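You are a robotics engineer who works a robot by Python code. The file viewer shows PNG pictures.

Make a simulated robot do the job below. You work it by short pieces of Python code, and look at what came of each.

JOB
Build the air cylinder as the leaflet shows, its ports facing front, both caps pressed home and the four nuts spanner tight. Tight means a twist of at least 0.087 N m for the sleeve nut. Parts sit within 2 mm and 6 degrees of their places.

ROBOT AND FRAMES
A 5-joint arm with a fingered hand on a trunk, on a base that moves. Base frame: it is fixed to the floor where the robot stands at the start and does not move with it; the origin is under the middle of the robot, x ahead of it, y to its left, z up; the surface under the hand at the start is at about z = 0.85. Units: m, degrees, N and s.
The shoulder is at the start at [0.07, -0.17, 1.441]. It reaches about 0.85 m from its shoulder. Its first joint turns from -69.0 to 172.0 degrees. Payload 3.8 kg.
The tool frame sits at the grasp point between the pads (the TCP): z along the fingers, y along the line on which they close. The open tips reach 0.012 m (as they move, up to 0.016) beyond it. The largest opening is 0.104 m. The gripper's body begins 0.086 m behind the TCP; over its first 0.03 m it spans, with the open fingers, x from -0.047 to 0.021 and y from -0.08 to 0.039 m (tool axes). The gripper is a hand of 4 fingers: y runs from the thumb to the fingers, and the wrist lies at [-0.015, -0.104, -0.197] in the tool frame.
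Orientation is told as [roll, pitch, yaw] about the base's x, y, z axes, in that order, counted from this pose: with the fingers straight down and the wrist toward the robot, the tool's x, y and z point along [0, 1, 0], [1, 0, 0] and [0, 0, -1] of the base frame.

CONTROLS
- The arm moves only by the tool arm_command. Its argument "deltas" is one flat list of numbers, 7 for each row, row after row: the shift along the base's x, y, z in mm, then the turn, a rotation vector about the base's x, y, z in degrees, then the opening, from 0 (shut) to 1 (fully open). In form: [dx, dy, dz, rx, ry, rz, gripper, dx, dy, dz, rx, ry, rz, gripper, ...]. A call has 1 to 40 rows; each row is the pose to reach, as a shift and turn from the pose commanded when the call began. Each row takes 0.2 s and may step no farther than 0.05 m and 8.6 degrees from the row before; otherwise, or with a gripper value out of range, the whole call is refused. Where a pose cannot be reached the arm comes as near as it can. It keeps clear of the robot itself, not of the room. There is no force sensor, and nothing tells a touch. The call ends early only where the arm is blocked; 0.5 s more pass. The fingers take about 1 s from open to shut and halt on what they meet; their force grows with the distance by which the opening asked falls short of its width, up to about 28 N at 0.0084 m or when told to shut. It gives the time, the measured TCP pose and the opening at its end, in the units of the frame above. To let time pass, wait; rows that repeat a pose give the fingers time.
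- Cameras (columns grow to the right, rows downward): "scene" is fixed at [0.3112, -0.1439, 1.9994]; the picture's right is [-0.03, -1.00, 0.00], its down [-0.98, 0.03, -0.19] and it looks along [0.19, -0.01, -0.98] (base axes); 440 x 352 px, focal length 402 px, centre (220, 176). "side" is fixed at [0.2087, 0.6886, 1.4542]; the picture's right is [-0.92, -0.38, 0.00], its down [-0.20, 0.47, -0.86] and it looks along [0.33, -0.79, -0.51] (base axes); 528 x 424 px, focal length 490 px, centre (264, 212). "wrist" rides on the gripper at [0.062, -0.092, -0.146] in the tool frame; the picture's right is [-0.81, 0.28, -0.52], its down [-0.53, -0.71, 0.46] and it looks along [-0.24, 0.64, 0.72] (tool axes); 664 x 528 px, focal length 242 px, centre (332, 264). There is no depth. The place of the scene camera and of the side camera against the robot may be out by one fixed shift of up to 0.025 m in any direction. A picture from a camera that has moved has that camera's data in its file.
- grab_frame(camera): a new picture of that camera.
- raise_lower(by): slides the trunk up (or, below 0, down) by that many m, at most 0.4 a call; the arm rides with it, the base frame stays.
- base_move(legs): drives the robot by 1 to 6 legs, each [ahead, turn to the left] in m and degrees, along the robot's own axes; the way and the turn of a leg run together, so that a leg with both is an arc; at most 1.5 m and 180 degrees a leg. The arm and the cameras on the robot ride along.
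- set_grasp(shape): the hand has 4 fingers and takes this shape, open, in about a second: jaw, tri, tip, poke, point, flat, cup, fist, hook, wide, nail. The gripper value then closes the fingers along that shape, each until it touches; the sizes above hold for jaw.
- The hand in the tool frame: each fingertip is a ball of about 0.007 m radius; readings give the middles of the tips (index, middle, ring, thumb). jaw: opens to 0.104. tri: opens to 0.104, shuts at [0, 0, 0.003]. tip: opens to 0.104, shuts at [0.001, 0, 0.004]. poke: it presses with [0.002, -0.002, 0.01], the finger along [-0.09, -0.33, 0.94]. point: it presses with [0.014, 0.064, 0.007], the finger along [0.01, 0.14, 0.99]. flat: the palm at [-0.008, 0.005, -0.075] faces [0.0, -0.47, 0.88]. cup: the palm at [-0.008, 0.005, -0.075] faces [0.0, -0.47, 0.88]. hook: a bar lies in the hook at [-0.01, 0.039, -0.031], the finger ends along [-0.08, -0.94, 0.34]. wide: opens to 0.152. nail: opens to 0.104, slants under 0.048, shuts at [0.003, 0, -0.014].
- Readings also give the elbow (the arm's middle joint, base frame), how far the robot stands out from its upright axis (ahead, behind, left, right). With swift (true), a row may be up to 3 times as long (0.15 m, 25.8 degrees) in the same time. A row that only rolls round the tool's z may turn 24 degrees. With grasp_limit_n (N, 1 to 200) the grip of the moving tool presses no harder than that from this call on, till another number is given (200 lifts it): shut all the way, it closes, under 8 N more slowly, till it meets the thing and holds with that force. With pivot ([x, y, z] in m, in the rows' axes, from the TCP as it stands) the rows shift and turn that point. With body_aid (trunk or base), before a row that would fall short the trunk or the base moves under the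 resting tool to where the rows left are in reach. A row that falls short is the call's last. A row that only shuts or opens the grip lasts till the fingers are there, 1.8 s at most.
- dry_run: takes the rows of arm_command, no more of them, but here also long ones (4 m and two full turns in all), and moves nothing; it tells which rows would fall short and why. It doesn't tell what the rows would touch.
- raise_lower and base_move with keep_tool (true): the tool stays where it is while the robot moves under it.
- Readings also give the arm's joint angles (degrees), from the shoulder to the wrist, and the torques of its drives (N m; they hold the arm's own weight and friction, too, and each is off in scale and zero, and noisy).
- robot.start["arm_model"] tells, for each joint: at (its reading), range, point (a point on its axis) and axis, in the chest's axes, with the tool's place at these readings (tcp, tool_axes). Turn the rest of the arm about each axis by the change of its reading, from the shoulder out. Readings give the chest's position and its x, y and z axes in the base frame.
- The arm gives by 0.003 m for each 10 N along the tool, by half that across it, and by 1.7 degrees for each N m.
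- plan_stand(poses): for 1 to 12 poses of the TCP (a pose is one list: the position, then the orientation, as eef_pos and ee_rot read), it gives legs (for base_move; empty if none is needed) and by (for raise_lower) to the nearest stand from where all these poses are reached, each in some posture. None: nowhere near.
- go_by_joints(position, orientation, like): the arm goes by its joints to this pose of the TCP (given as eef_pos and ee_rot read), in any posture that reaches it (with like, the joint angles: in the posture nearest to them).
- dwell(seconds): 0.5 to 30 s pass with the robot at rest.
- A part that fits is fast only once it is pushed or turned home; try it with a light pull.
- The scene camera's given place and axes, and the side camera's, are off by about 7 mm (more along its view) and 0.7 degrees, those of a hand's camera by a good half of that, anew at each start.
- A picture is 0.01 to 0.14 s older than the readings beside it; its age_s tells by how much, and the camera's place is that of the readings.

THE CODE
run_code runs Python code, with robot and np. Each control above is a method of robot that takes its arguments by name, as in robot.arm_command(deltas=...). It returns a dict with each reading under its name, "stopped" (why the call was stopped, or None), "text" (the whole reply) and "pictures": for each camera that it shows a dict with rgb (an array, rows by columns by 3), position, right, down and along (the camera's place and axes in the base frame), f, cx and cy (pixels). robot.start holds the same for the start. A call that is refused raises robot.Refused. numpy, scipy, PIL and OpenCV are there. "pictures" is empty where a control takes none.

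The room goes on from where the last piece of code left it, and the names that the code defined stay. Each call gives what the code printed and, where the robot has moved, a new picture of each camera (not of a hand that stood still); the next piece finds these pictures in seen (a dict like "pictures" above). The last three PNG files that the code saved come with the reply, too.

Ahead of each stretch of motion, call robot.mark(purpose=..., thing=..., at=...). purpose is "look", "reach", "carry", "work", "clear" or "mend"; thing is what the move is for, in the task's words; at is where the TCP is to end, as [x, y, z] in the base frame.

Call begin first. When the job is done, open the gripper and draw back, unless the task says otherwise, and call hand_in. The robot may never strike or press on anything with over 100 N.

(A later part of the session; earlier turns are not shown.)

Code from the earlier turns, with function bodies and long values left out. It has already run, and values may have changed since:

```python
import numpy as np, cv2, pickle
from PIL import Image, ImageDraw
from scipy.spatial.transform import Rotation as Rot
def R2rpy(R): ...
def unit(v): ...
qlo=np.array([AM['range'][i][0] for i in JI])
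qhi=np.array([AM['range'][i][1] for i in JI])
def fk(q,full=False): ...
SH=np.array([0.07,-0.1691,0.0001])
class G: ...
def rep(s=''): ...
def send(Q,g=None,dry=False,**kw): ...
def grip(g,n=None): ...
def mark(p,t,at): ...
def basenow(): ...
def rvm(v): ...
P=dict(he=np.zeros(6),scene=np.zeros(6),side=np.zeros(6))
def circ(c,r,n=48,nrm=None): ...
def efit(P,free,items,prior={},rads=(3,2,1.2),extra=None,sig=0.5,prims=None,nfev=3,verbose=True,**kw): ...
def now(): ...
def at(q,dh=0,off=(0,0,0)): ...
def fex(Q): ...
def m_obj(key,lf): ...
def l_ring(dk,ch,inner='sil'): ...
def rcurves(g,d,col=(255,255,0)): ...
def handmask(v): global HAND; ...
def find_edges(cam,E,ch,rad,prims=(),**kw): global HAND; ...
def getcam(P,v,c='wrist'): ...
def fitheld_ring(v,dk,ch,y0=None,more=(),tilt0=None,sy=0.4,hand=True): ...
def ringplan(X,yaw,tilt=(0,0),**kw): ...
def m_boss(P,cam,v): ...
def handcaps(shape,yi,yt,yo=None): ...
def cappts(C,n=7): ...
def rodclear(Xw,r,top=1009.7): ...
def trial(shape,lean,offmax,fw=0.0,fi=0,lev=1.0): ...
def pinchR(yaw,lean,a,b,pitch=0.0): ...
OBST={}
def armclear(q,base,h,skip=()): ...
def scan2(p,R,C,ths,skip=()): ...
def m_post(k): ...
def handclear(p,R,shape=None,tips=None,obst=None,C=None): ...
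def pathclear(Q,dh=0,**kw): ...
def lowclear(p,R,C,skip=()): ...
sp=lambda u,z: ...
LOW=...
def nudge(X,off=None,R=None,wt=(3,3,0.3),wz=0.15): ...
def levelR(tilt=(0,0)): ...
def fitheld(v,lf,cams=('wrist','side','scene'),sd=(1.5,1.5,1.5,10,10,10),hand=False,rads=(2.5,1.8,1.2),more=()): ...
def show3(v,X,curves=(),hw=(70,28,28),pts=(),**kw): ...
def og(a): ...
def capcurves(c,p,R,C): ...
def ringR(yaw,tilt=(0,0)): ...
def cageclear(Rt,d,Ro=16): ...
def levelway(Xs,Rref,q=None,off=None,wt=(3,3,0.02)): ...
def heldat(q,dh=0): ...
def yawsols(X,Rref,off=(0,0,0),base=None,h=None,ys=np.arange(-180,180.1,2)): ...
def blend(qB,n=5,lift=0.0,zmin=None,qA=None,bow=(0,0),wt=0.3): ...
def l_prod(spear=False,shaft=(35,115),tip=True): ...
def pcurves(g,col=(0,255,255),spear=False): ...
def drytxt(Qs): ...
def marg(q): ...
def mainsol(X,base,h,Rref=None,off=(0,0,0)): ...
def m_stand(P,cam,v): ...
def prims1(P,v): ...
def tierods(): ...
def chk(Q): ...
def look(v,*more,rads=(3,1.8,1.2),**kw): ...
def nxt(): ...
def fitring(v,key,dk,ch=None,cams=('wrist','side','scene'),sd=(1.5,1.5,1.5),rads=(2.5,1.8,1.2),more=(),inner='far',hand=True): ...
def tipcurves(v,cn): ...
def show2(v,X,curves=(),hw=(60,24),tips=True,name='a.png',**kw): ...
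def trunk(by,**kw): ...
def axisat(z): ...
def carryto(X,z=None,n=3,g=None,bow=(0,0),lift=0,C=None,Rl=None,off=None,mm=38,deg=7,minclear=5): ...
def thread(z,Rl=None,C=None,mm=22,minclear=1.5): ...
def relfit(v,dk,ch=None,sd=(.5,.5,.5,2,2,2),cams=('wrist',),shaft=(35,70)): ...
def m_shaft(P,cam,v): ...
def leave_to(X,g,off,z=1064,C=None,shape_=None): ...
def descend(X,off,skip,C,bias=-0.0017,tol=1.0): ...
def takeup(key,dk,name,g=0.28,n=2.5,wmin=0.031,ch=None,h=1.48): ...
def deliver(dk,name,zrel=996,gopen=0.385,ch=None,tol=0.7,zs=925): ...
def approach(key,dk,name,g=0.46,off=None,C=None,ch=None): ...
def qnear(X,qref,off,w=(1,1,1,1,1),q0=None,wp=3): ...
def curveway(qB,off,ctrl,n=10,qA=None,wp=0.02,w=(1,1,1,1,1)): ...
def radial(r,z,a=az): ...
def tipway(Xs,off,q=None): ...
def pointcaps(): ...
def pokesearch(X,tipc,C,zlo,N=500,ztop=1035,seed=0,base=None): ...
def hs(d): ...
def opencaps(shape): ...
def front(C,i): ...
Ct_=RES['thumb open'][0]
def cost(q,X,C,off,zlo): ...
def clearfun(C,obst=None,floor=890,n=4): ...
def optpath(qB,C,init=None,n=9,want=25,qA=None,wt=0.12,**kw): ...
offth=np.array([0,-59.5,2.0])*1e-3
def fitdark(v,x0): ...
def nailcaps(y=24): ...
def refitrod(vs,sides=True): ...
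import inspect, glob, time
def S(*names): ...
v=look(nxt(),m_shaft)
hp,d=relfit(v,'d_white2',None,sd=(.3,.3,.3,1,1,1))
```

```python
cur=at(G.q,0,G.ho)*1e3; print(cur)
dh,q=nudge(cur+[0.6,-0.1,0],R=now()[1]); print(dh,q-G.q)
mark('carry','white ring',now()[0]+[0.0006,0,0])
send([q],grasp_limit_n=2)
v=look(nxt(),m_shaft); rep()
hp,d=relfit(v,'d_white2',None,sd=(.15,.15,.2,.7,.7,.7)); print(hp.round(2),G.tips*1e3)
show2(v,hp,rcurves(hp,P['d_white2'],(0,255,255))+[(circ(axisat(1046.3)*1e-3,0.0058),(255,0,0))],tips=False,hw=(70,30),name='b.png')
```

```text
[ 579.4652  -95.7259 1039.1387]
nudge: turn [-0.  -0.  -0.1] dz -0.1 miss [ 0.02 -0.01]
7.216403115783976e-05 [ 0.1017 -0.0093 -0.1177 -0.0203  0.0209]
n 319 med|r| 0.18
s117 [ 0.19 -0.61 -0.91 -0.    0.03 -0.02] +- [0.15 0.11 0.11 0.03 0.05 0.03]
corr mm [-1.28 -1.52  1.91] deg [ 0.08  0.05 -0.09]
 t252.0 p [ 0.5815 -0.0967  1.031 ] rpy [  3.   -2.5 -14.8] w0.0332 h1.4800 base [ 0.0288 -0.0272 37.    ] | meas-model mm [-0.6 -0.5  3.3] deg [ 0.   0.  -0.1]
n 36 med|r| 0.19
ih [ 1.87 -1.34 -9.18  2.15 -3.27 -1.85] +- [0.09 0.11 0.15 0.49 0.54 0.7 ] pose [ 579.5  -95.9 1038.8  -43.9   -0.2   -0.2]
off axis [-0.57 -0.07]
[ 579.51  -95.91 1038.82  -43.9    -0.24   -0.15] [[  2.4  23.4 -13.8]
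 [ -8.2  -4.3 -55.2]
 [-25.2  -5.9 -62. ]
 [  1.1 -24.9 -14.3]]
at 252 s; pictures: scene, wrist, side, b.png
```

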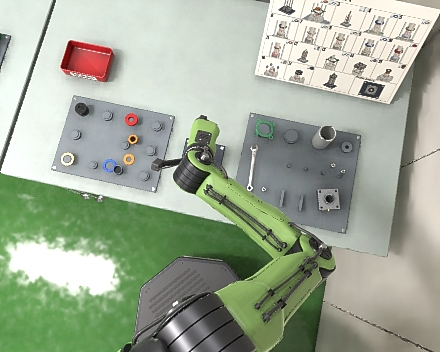

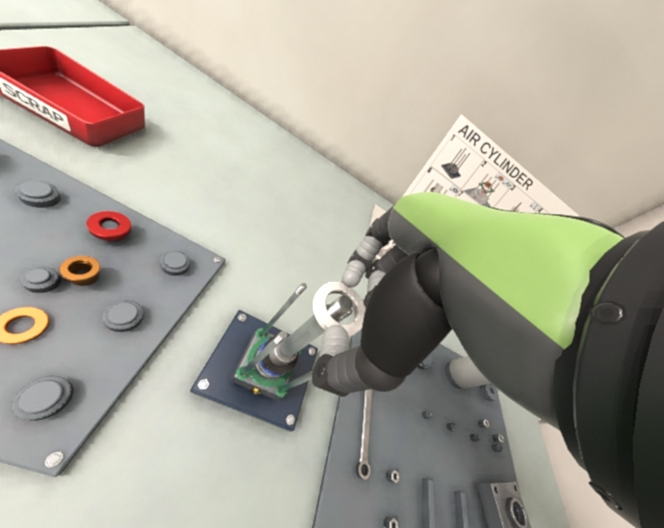

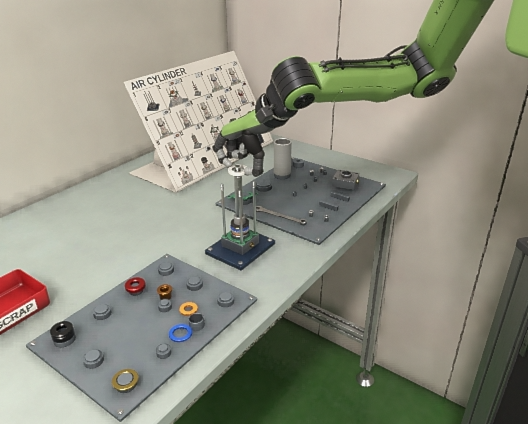

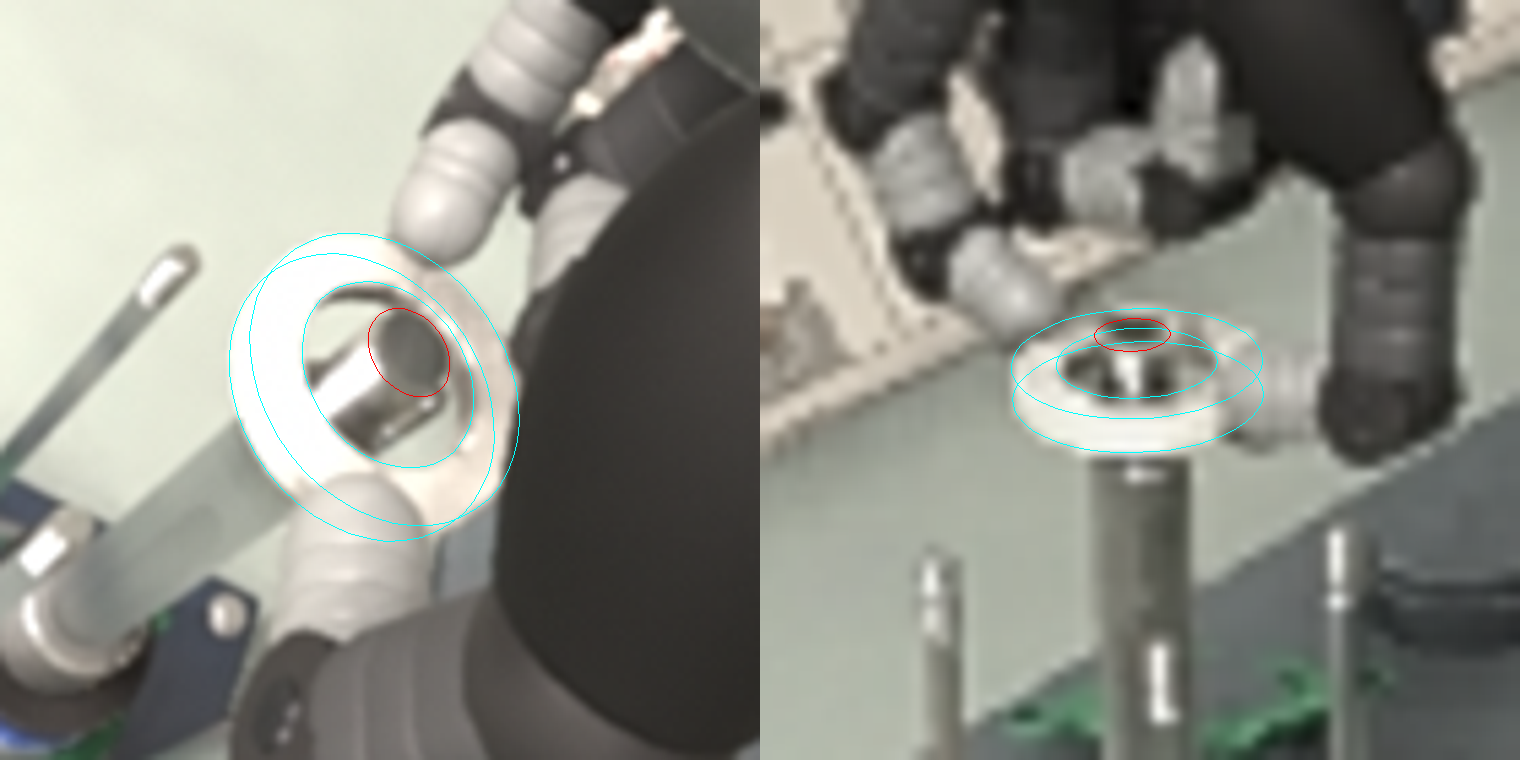

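```python
cur=at(G.q,0,G.ho)*1e3
dh,q=nudge(cur+[0.7,0.0,0],R=now()[1])
send([q])
v=look(nxt(),m_shaft); rep()
hp,d=relfit(v,'d_white2',None,sd=(.15,.15,.2,.7,.7,.7)); print(hp.round(2),G.tips*1e3)
show2(v,hp,rcurves(hp,P['d_white2'],(0,255,255))+[(circ(axisat(1046.3)*1e-3,0.0058),(255,0,0))],tips=False,hw=(70,30),name='b.png')
```

```text
nudge: turn [-0.   -0.   -0.09] dz -0.1 miss [ 0.01 -0.01]
n 316 med|r| 0.18
s118 [-0.6  -0.51 -0.44 -0.01  0.08  0.01] +- [0.15 0.11 0.11 0.03 0.05 0.03]
corr mm [-1.33 -1.62  1.84] deg [ 0.08  0.05 -0.02]
 t252.4 p [ 0.5827 -0.0975  1.0299] rpy [  3.1  -2.6 -14.8] w0.0329 h1.4800 base [ 0.0287 -0.0272 37.    ] | meas-model mm [-0.1 -1.3  2.3] deg [ 0.1 -0.1 -0. ]
n 37 med|r| 0.23
ih [ 1.57 -1.53 -9.15  2.14 -2.89 -1.84] +- [0.1  0.11 0.15 0.49 0.55 0.7 ] pose [ 579.9  -96.3 1038.6  -43.9    0.1   -0.3]
off axis [-0.18 -0.44]
[ 579.9   -96.28 1038.63  -43.91    0.13   -0.26] [[  2.4  23.4 -13.8]
 [ -7.7  -3.4 -52. ]
 [-24.9  -6.  -59.9]
 [  1.1 -26.2 -14.4]]
at 252 s; pictures: scene, wrist, side, b.png
```

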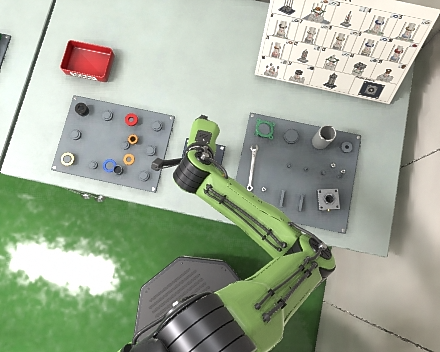

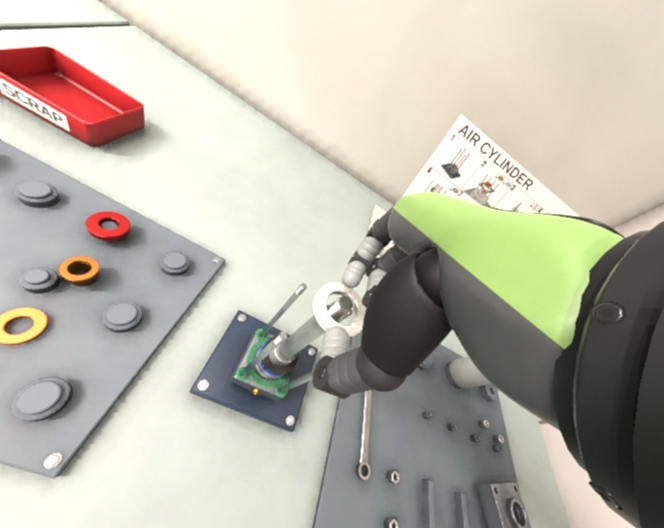

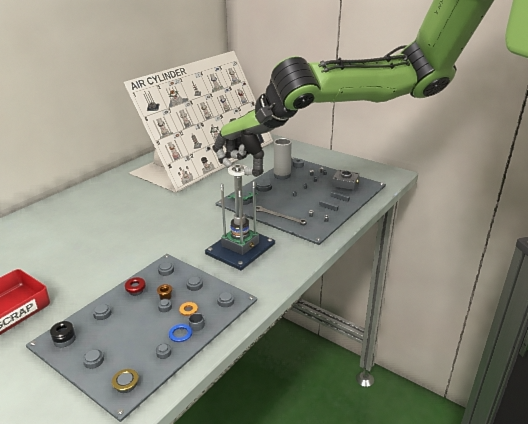

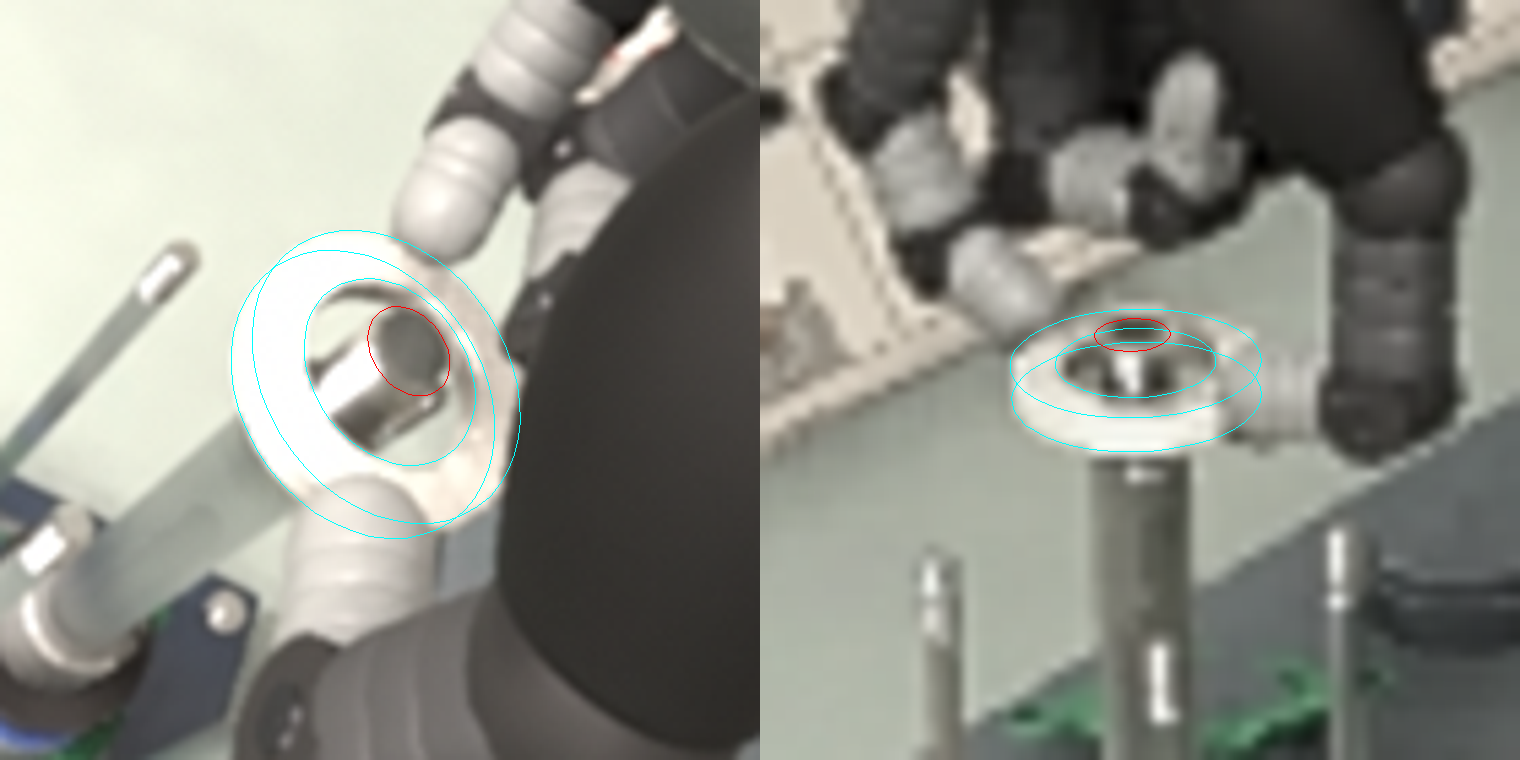

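```python
mark('clear','white ring',now()[0]); grip(0.42)
v=look(nxt(),m_shaft); rep(); print(G.tips*1e3)
show2(v,axisat(925),rcurves(np.r_[axisat(922.5)],P['d_white2'],(0,255,255)),tips=False,hw=(45,22),name='b.png')
show2(v,axisat(925),(),tips=False,hw=(45,22),sh=0.5)
```

```text
n 321 med|r| 0.17
s119 [ 0.03 -0.54 -0.53 -0.02  0.06  0.01] +- [0.14 0.11 0.11 0.03 0.05 0.03]
corr mm [-0.71 -1.69  1.75] deg [ 0.06  0.03 -0.03]
 t253.7 p [ 0.5827 -0.0975  1.0299] rpy [  3.1  -2.6 -14.8] w0.0431 h1.4800 base [ 0.0288 -0.0272 37.    ] | meas-model mm [-0.1 -1.3  2.3] deg [ 0.1 -0.1 -0. ]
[[  1.2  28.6 -14.4]
 [ -8.   -4.4 -47.7]
 [-25.1  -7.2 -55.7]
 [  1.1 -30.7 -14.9]]
at 254 s; pictures: scene, wrist, side, b.png, a.png
```

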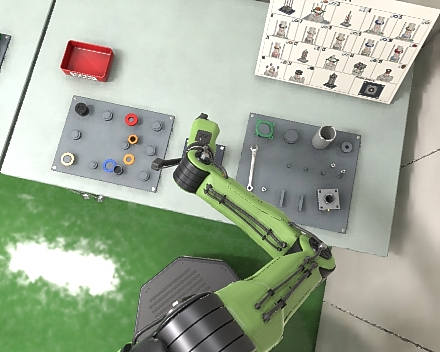

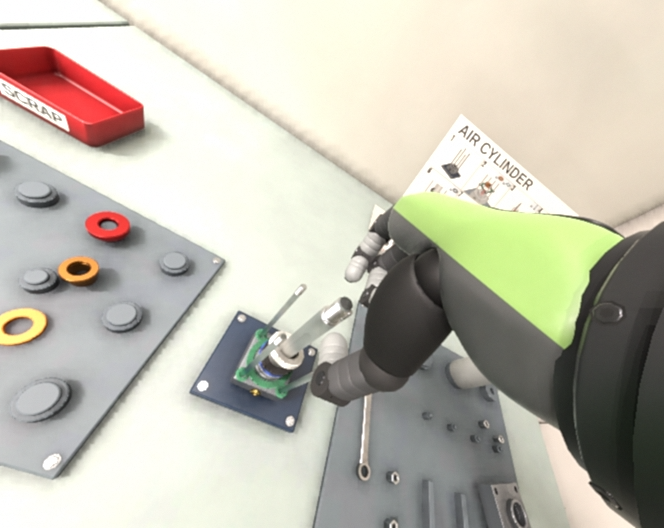

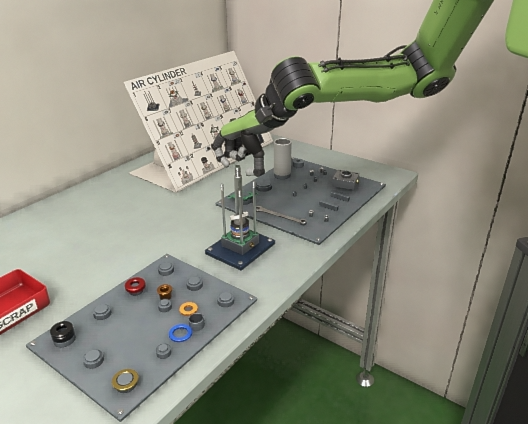

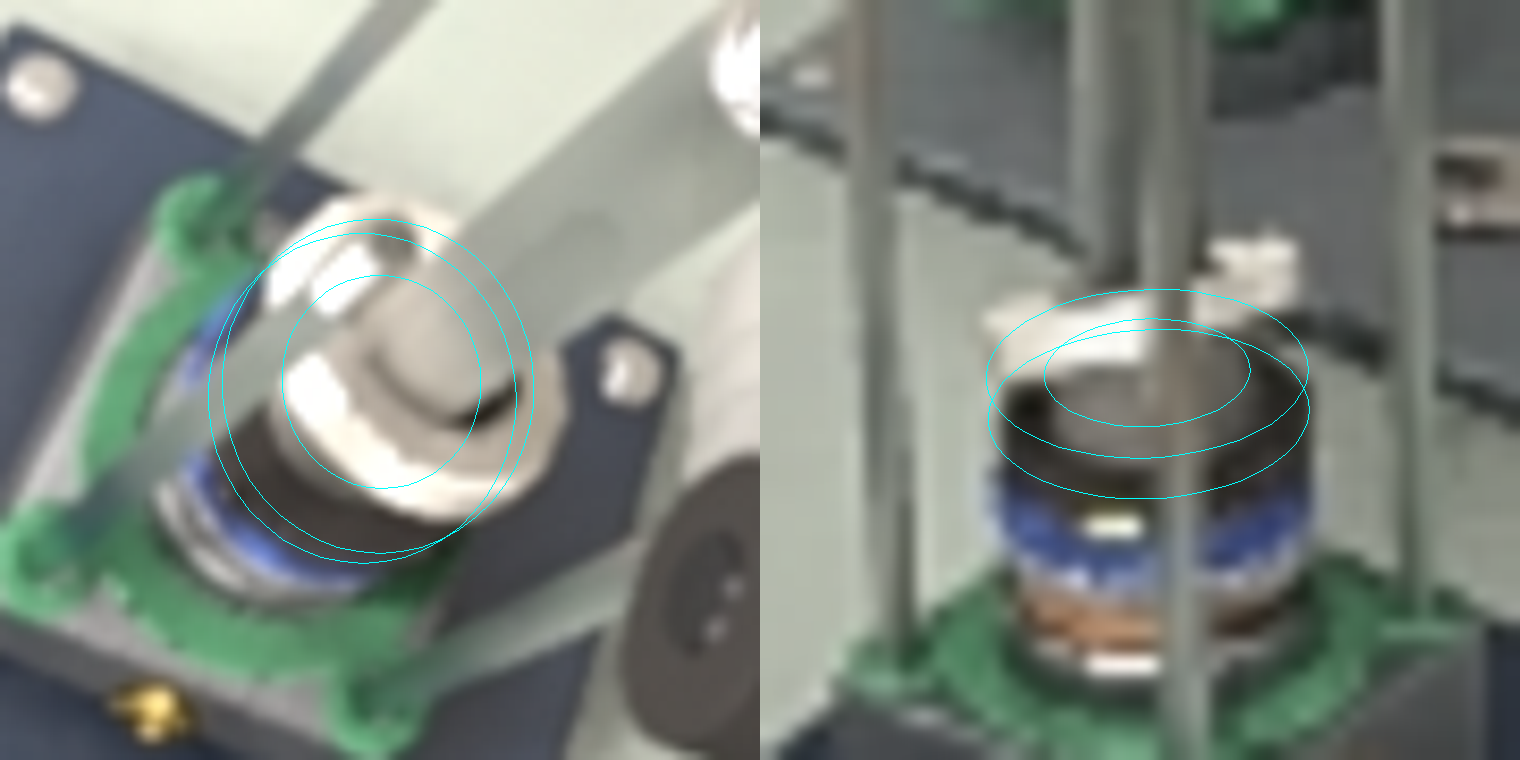

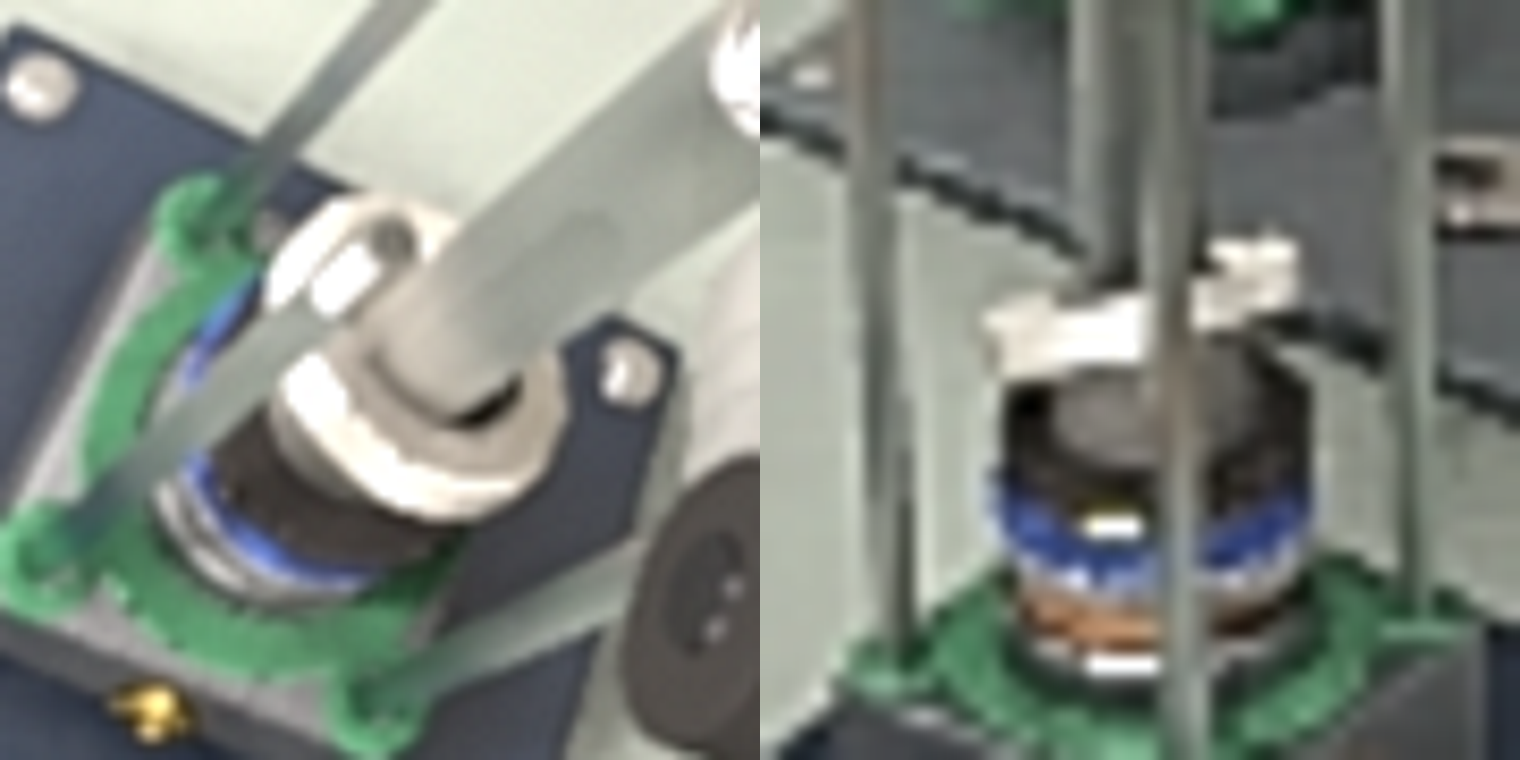

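```python
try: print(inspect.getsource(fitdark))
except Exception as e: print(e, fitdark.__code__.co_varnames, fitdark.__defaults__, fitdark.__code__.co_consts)
S('efit','m_obj','objR','radial','opencaps','handcaps','tierods','handclear','pathclear','cappts')
```

```text
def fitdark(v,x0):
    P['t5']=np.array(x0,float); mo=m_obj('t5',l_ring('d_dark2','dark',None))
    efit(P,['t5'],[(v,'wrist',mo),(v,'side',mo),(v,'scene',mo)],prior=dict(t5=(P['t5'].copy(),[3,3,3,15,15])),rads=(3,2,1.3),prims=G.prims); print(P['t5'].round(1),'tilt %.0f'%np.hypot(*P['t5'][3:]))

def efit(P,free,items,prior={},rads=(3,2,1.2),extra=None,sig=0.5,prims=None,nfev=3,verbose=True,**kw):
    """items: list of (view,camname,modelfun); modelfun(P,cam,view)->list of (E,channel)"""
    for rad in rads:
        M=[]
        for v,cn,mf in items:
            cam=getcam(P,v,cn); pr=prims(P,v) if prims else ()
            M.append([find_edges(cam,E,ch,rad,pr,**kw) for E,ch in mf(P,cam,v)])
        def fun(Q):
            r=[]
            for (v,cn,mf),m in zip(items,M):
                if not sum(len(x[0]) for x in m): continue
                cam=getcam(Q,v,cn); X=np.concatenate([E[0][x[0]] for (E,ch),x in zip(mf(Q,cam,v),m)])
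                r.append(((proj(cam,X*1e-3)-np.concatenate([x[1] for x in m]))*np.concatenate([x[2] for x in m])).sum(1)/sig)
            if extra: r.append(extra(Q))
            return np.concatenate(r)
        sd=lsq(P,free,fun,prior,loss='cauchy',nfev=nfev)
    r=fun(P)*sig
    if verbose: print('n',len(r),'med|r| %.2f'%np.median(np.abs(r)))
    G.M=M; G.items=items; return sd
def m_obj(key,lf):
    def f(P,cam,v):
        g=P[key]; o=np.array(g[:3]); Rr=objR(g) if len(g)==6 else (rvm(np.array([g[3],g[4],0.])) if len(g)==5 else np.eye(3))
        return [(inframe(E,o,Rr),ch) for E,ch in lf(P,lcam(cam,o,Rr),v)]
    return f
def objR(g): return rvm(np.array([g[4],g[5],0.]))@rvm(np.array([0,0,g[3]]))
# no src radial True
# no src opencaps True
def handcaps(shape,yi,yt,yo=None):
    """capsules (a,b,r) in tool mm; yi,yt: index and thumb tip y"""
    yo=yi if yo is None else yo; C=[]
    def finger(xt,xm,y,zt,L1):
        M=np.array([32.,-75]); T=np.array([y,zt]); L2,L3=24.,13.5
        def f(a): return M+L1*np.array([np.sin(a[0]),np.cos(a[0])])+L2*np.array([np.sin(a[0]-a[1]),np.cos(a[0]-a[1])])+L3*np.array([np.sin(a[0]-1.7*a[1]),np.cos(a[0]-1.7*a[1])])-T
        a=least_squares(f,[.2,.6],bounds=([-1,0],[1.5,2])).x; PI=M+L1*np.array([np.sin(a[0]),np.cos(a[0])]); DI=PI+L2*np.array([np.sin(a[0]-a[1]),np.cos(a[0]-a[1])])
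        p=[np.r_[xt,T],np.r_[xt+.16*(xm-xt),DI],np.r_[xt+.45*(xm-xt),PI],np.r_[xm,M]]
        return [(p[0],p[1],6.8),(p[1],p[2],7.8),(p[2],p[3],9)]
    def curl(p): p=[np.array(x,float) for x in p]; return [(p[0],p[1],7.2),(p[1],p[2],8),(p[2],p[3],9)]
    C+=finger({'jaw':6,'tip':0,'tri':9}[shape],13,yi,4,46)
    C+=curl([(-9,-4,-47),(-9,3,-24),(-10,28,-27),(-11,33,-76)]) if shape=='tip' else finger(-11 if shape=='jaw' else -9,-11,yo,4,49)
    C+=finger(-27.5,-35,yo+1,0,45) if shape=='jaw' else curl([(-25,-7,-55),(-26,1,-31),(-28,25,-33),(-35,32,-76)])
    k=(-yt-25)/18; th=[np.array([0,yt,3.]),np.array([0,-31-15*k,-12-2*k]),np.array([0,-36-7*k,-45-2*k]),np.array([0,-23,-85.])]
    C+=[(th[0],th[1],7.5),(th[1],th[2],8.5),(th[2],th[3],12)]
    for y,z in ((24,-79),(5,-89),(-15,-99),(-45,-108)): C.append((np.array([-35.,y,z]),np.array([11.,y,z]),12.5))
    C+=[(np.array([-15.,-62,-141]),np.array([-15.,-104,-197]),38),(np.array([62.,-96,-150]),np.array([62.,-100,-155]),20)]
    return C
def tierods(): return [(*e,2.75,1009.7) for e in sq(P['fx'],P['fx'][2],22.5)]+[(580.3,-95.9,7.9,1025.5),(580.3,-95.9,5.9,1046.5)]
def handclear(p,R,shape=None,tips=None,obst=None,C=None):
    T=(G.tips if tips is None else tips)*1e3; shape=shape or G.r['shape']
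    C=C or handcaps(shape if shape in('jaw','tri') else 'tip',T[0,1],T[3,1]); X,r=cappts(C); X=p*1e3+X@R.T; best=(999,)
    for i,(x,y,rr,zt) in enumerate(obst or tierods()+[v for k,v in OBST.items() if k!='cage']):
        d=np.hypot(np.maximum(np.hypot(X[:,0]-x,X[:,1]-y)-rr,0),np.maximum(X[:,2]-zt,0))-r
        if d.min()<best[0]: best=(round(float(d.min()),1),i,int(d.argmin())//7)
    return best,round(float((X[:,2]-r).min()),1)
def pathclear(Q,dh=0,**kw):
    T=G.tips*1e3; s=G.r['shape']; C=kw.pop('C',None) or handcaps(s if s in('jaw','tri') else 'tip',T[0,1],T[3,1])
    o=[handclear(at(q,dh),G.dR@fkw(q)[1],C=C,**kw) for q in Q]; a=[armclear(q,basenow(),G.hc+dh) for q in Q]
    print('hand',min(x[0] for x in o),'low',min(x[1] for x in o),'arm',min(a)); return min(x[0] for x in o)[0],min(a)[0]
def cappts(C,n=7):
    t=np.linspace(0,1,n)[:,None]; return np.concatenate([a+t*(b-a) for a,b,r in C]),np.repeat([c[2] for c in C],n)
at 254 s; pictures: none, as the robot has not moved
```

```python
def fitcock(v,dk,x0,ch=None,inner='far',cams=('wrist','side'),sd=(2,2,2,8,8),rads=(2.5,1.8,1.2),more=()):
    P['t5']=np.array(x0,float); mo=m_obj('t5',l_ring(dk,ch,inner))
    efit(P,['t5'],[(v,c,mo) for c in cams]+[(a,b,mo) for a,b in more],prior=dict(t5=(P['t5'].copy(),list(sd))),rads=rads,prims=G.prims)
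    g=P['t5']; n=rvm(np.array([g[3],g[4],0.]))[:,2]; print(g.round(1),'tilt %.1f low az %.0f'%(np.hypot(*g[3:]),np.degrees(np.arctan2(n[1],n[0]))),'off',(g[:2]-axisat(g[2])[:2]).round(1)); return g
v=G.v
for x0 in ([581.5,-98.5,932,22,12],[582,-97,931,15,20]):
    g=fitcock(v,'d_white2',x0)
show2(v,axisat(925),rcurves(g,P['d_white2'],(255,0,255)),tips=False,hw=(45,22),name='b.png')
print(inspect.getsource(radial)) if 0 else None
print(radial(25,925,75.9),offth,len(Ct_))
```

```text
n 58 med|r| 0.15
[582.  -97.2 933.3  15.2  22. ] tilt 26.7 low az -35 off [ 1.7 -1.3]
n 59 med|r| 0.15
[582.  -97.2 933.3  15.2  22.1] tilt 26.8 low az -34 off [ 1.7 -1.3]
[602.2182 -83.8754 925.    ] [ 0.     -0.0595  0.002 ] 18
at 254 s; pictures: b.png
```

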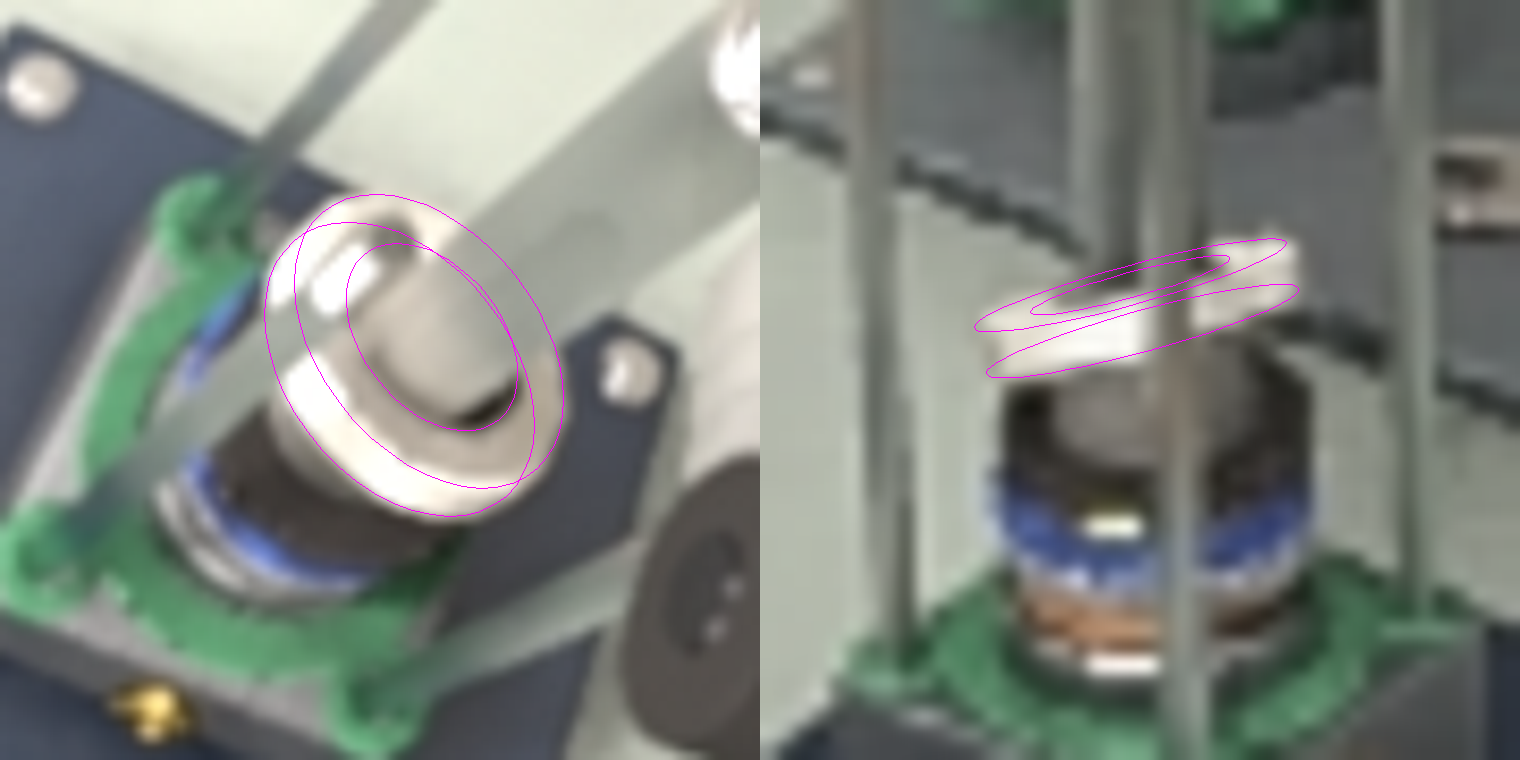

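```python
def rad(r,z,azd): return np.r_[axisat(z)[:2]+r*np.array([np.cos(np.radians(azd)),np.sin(np.radians(azd))]),z]
X=rad(25,920,-27); print(X,basenow(),G.q)
Cp=pointcaps()
def opn(shape,y): return handcaps(shape,y,-y)
cands={'point':(Cp,Cp[0][0]),'tipopen':(opn('tip',58),opn('tip',58)[0][0]),'triopen':(opn('tri',59),opn('tri',59)[0][0]),'nail':(nailcaps(29),nailcaps(29)[0][0])}
t0=time.time(); RES={}
for k,(C,tc) in cands.items():
    o=pokesearch(X,tc,C,920,N=1200,ztop=960); o.sort(key=lambda x:-x[0]); RES[k]=o; print(k,len(o),time.time()-t0)
    for x in o[:6]: print('  ',x[0],x[1],x[2].round(0),hs(x[3]),round(x[4]),round(x[5]),R2rpy(x[6]).round(0))
```

```text
[ 602.6019 -107.2578  920.    ] [ 0.0322 -0.0275 36.8703] [-14.4205  36.5214 116.2822 -79.0025  69.292 ]
point 5 19.656028509140015
   2.5 1.408 [-32.  51.  80.  29. -25.] heading 17 slope 27 23 52 [-63.  -4. 102.]
   2.3 1.376 [-43.  72.  95.  11.   6.] heading 13 slope 49 23 114 [-41.  -1.  96.]
   2.1 1.398 [-34.  54.  82.  30. -37.] heading 20 slope 20 23 57 [-71.   6. 109.]
   2.0 1.421 [-32.  50.  82.  26. -45.] heading 16 slope 18 23 62 [-73.  10. 106.]
   2.0 1.375 [-42.  70.  93.  15.   7.] heading 16 slope 49 23 107 [-40.  -5.  95.]
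tipopen 4 39.56079959869385
   2.7 1.432 [-34.  48.  89.  12. -52.] heading 19 slope 13 23 81 [-71.  20. 104.]
   2.4 1.376 [-45.  74.  99.   6.  11.] heading 17 slope 44 23 121 [-36.  -1.  93.]
   2.1 1.374 [-44.  72.  96.  11.   6.] heading 20 slope 40 23 110 [-40.  -2.  96.]
   2.1 1.392 [-41.  62.  96.   5.  38.] heading 19 slope 56 22 121 [-14. -16.  63.]
triopen 0 57.428505420684814
nail 0 75.80154013633728
at 254 s; pictures: none, as the robot has not moved
```

```python
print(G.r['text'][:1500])
S('armclear','lowclear','fk','fkw','basenow','yawsols','plan','planobj','upd','setcorr')
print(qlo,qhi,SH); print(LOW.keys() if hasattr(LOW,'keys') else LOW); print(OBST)
```

```text
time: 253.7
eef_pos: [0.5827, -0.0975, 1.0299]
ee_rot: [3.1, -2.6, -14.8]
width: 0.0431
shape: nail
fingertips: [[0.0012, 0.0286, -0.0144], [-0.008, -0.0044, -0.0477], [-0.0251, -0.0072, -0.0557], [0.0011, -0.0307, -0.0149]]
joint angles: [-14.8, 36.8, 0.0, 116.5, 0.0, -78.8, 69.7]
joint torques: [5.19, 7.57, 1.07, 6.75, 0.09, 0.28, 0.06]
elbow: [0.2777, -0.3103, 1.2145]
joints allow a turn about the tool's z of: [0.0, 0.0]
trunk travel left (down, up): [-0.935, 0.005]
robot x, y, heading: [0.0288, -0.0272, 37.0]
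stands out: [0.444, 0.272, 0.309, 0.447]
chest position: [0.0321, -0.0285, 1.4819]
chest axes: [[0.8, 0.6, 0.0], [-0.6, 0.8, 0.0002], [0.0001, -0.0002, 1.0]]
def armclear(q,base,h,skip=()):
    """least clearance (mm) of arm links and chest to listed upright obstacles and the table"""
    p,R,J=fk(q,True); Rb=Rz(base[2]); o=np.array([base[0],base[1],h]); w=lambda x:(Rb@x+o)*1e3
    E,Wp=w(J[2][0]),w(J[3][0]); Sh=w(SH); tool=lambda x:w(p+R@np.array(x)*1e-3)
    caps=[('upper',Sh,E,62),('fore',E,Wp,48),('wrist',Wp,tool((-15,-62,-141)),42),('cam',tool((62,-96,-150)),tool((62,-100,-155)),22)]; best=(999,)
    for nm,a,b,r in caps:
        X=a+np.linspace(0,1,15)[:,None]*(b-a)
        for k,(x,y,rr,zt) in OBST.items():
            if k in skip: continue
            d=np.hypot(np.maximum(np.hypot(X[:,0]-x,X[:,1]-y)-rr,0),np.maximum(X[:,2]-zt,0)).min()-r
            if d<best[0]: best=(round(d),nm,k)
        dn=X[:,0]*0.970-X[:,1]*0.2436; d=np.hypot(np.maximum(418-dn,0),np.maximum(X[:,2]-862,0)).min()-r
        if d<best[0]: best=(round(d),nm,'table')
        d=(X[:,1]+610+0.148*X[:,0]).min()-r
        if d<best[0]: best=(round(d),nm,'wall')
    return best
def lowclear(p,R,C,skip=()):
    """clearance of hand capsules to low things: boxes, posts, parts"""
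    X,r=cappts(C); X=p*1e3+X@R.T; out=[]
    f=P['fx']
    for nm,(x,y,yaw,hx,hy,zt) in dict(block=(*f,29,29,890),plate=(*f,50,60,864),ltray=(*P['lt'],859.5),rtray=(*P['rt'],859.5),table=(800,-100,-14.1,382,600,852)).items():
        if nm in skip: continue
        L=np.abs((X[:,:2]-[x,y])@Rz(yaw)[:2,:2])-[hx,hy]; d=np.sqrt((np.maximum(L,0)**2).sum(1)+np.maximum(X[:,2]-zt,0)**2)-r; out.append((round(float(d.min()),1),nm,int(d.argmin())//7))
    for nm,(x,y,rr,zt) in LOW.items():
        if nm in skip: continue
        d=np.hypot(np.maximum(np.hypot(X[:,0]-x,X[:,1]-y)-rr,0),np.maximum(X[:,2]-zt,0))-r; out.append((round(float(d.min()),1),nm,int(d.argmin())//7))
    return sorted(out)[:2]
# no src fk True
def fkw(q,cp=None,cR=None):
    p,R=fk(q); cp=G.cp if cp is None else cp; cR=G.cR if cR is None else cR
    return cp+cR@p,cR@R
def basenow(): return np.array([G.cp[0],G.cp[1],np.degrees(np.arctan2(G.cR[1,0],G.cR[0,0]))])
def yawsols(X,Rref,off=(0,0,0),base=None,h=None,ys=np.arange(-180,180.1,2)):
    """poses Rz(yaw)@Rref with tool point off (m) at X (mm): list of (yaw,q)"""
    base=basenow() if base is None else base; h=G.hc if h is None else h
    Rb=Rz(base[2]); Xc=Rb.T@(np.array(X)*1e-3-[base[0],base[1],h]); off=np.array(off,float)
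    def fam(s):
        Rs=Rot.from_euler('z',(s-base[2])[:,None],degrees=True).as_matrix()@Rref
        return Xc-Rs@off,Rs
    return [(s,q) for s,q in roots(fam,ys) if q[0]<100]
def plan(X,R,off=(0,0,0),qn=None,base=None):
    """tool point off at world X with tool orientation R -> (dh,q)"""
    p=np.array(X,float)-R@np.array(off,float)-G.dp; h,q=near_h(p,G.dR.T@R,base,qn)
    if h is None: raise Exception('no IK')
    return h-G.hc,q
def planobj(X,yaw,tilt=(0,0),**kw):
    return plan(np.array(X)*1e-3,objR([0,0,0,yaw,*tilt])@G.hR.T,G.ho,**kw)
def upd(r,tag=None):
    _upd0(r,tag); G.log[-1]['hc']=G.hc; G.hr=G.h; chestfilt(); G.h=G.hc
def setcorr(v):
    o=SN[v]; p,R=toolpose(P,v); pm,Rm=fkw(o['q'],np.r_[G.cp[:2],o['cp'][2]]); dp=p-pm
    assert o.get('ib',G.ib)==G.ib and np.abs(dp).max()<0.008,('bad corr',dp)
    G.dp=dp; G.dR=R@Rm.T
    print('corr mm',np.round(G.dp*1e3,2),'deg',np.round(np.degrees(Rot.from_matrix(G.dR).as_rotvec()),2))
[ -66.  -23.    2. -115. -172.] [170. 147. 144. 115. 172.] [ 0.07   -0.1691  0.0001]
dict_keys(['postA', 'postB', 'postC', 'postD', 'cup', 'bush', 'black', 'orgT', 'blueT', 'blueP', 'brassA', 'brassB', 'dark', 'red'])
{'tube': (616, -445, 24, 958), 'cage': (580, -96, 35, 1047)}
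at 254 s; pictures: none, as the robot has not moved
```

```python
lib40=r'''
_p0,_R0,_J0=fk(np.zeros(5),True)
def vfk(Q):
    Q=np.atleast_2d(Q); n=len(Q); R=np.tile(np.eye(3),(n,1,1)); t=np.zeros((n,3)); pts=[]
    for j in range(5):
        c,a=np.array(_J0[j][0]),np.array(_J0[j][1]); pts.append(R@c+t)
        Rj=Rot.from_rotvec(np.radians(Q[:,j])[:,None]*a).as_matrix(); t=t+np.einsum('nij,nj->ni',R,c-Rj@c); R=R@Rj
    return R@_p0+t,R@_R0,pts
def vmarg(Q): return np.minimum(np.minimum((Q-qlo).min(1),(qhi-Q).min(1)),Q[:,1]+9.5+np.maximum(0,Q[:,0]-22)*0.28)
def vRz(a): return Rot.from_euler('z',np.asarray(a)[:,None],degrees=True).as_matrix()
def vdist(W,r,T):
    T=np.array(T); return np.hypot(np.maximum(np.linalg.norm(W[...,None,:2]-T[:,:2],axis=-1)-T[:,2],0),np.maximum(W[...,2:3]-T[:,3],0)).min(-1)-r
def rad(r,z,azd): return np.r_[axisat(z)[:2]+r*np.array([np.cos(np.radians(azd)),np.sin(np.radians(azd))]),z]
def bigsearch(X,tipc,C,N=1500000,seed=0,stack=(580.3,-95.9,19.3,935),tipidx=0,ths=(-10,70),minc=3,dn_max=125):
    rng=np.random.default_rng(seed); Q=np.c_[rng.uniform(-60,60,N),rng.uniform(-8,90,N),rng.uniform(20,140,N),rng.uniform(-111,111,N),rng.uniform(-168,168,N)]
    th=rng.uniform(*ths,N); p,R,_=vfk(Q); Rb=vRz(th); R=Rb@R; tip=np.einsum('nij,nj->ni',Rb,p)*1e3+R@tipc; B=X-tip
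    dn=B[:,0]*0.970-B[:,1]*0.2436
    k=(dn<dn_max)&(B[:,0]>-120)&(B[:,1]>-120)&(B[:,1]<350)&(B[:,2]>1050)&(B[:,2]<1440)&(vmarg(Q)>4)&(R[:,2,2]<0.2)
    Q,th,R,B=Q[k],th[k],R[k],B[k]; Xp,rp=cappts(C,5); out=[]
    for i in range(0,len(Q),5000):
        W=np.einsum('nij,mj->nmi',R[i:i+5000],Xp-tipc)+X
        d=vdist(W,rp,tierods()).min(1); ds=vdist(W,rp,[stack])[:,5*tipidx:5*tipidx+1].min(1); ds=vdist(W,rp,[stack]); ds=(ds[:,5*tipidx+4]-ds[:,5*tipidx]); low=(W[...,2]-rp).min(1)
        for j in np.nonzero((d>minc)&(ds>3)&(low>880))[0]:
            m=i+j; base=np.r_[B[m,:2]*1e-3,th[m]]; ac=armclear(Q[m],base,B[m,2]*1e-3,skip=('cage',))[0]
            if ac>25: out.append(dict(c=d[j],q=Q[m],base=base,h=B[m,2]*1e-3,R=R[m],d=R[m]@unit(C[tipidx][0]-C[tipidx][1]),ac=ac,low=low[j]))
    return out
def pr(o): print('c%.1f'%o['c'],'q',o['q'].round(0),'base',o['base'].round(3),'h%.3f'%o['h'],hs(o['d']),'rpy',R2rpy(o['R']).round(0),'arm',o['ac'],'low %.0f'%o['low'])
'''
open('lib40.py','w').write(lib40); exec(lib40)
q=np.array([[10,20,80,-30,50.]]); print(vfk(q)[0],fk(q[0])[0],np.abs(vfk(q)[1][0]-fk(q[0])[1]).max())
cands={'point':(Cp,Cp[0][0],0),'tipopen':(opn('tip',58),opn('tip',58)[0][0],0),'trithumb':(Ct_,offth*1e3,9),'nail':(nailcaps(29),nailcaps(29)[0][0],0)}
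b0=basenow()
for k,(C,tc,ti) in cands.items():
    t0=time.time(); o=bigsearch(X,tc,C,N=800000,tipidx=ti); RES[k]=o; print(k,len(o),round(time.time()-t0))
    o.sort(key=lambda x:np.linalg.norm(x['base'][:2]-b0[:2])*1e3+1.5*abs(x['base'][2]-b0[2])-8*min(x['c'],7))
    for x in o[:7]: pr(x)
```

```text
[[ 0.6231 -0.3291 -0.4572]] [ 0.6231 -0.3291 -0.4572] 2.220446049250313e-16
point 291 11
c6.6 q [-53.  81.  52.  80. 103.] base [ 0.02  -0.028 52.581] h1.265 heading 145 slope 43 rpy [46. -2. 62.] arm 72 low 902
c5.4 q [-50.  79.  65.  78. 160.] base [ 0.048 -0.035 46.652] h1.268 heading 133 slope 3 rpy [88. 35. 45.] arm 31 low 890
c6.3 q [-48.  87.  69.  85. 160.] base [ 0.067 -0.032 41.361] h1.207 heading 141 slope 1 rpy [91. 31. 54.] arm 37 low 884
c5.0 q [-48.  70.  55.  78. 124.] base [ 0.035 -0.018 51.256] h1.295 heading 132 slope 24 rpy [66.  7. 43.] arm 26 low 891
c7.1 q [-55.  85.  44.  99. 145.] base [ 0.013 -0.035 55.433] h1.213 heading 152 slope 14 rpy [75. 27. 58.] arm 81 low 900
c3.6 q [-48.  72.  70.  61. 132.] base [ 0.038 -0.034 45.456] h1.312 heading 125 slope 22 rpy [67. 13. 34.] arm 40 low 894
c6.7 q [-47.  74.  38. 103. 113.] base [ 0.024 -0.04  59.231] h1.213 heading 146 slope 26 rpy [63. -4. 62.] arm 45 low 886
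tipopen 227 10
c6.5 q [-38.  89.  64.  95. 134.] base [ 0.057 -0.025 40.875] h1.135 heading 141 slope 24 rpy [75. -0. 61.] arm 38 low 894
c7.2 q [-55.  85.  44.  99. 145.] base [ 0.019 -0.027 55.433] h1.223 heading 151 slope 25 rpy [75. 27. 58.] arm 92 low 911
c6.2 q [-47.  73.  42.  97. 126.] base [ 0.026 -0.039 58.099] h1.248 heading 138 slope 29 rpy [70.  6. 55.] arm 47 low 900
c5.7 q [-50.  79.  65.  78. 160.] base [ 0.059 -0.029 46.652] h1.277 heading 133 slope 14 rpy [88. 35. 45.] arm 43 low 899
c6.9 q [-52.  85.  47.  93. 141.] base [ 0.006 -0.02  52.575] h1.228 heading 145 slope 29 rpy [71. 22. 53.] arm 81 low 910
c5.9 q [-47.  74.  38. 103. 113.] base [ 0.023 -0.036 59.231] h1.227 heading 138 slope 34 rpy [63. -4. 62.] arm 56 low 900
c6.5 q [-48.  87.  69.  85. 160.] base [ 0.077 -0.025 41.361] h1.217 heading 140 slope 12 rpy [91. 31. 54.] arm 50 low 894
trithumb 1334 13
c6.8 q [  2.  38.  79. -99.  69.] base [ 0.05  -0.024 48.251] h1.431 heading -164 slope 68 rpy [-27.   4. -38.] arm 145 low 899
c5.5 q [-48.  81.  69.  45. 106.] base [ 0.034 -0.031 54.722] h1.333 heading 152 slope 46 rpy [35. -2. 51.] arm 125 low 911
c6.6 q [   5.   34.  100. -101.   46.] base [ 0.068 -0.037 38.765] h1.352 heading -165 slope 70 rpy [-20.   8. -16.] arm 149 low 891
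c6.2 q [-33.  87.  46. 111. 123.] base [ 0.035 -0.029 59.254] h1.112 heading 176 slope 16 rpy [ 66. -13.  81.] arm 58 low 912
c5.7 q [-28.  82.  57.  88. 134.] base [ 0.041 -0.018 49.94 ] h1.145 heading 153 slope 11 rpy [71. -8. 55.] arm 49 low 907
c5.5 q [-33.  82.  58.  98.  80.] base [ 0.039 -0.03  53.525] h1.211 heading 155 slope 42 rpy [ 32. -41.  94.] arm 100 low 912
c3.1 q [-28.  78.  70.  62. 116.] base [ 0.035 -0.023 43.303] h1.218 heading 133 slope 26 rpy [ 56. -19.  42.] arm 79 low 912
nail 15 11
c3.3 q [-53.  81.  52.  80. 103.] base [ 0.02   0.01  52.581] h1.266 heading -120 slope 15 rpy [46. -2. 62.] arm 88 low 903
c3.6 q [-39.  78.  54.  86. 106.] base [ 0.004 -0.072 54.535] h1.206 heading -119 slope 30 rpy [ 53. -17.  64.] arm 49 low 890
c3.8 q [-38.  80.  38. 101. 111.] base [-0.018 -0.037 57.174] h1.168 heading -119 slope 26 rpy [ 55. -14.  65.] arm 51 low 893
c3.1 q [-47.  79.  74.  73.  92.] base [ 0.098 -0.008 41.687] h1.247 heading -120 slope 33 rpy [ 49. -20.  62.] arm 52 low 886
c4.0 q [-54.  75.  71.  66.  93.] base [ 0.093 -0.052 53.5  ] h1.314 heading -117 slope 22 rpy [47. -9. 65.] arm 76 low 899
c3.6 q [-47.  82.  29. 109. 118.] base [-0.015  0.008 58.777] h1.162 heading -120 slope 12 rpy [58.  0. 65.] arm 70 low 896
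c3.2 q [-53.  57.  44.  77.  77.] base [ 0.078  0.016 65.509] h1.380 heading -116 slope 24 rpy [ 35. -11.  63.] arm 90 low 899
at 254 s; pictures: none, as the robot has not moved
```

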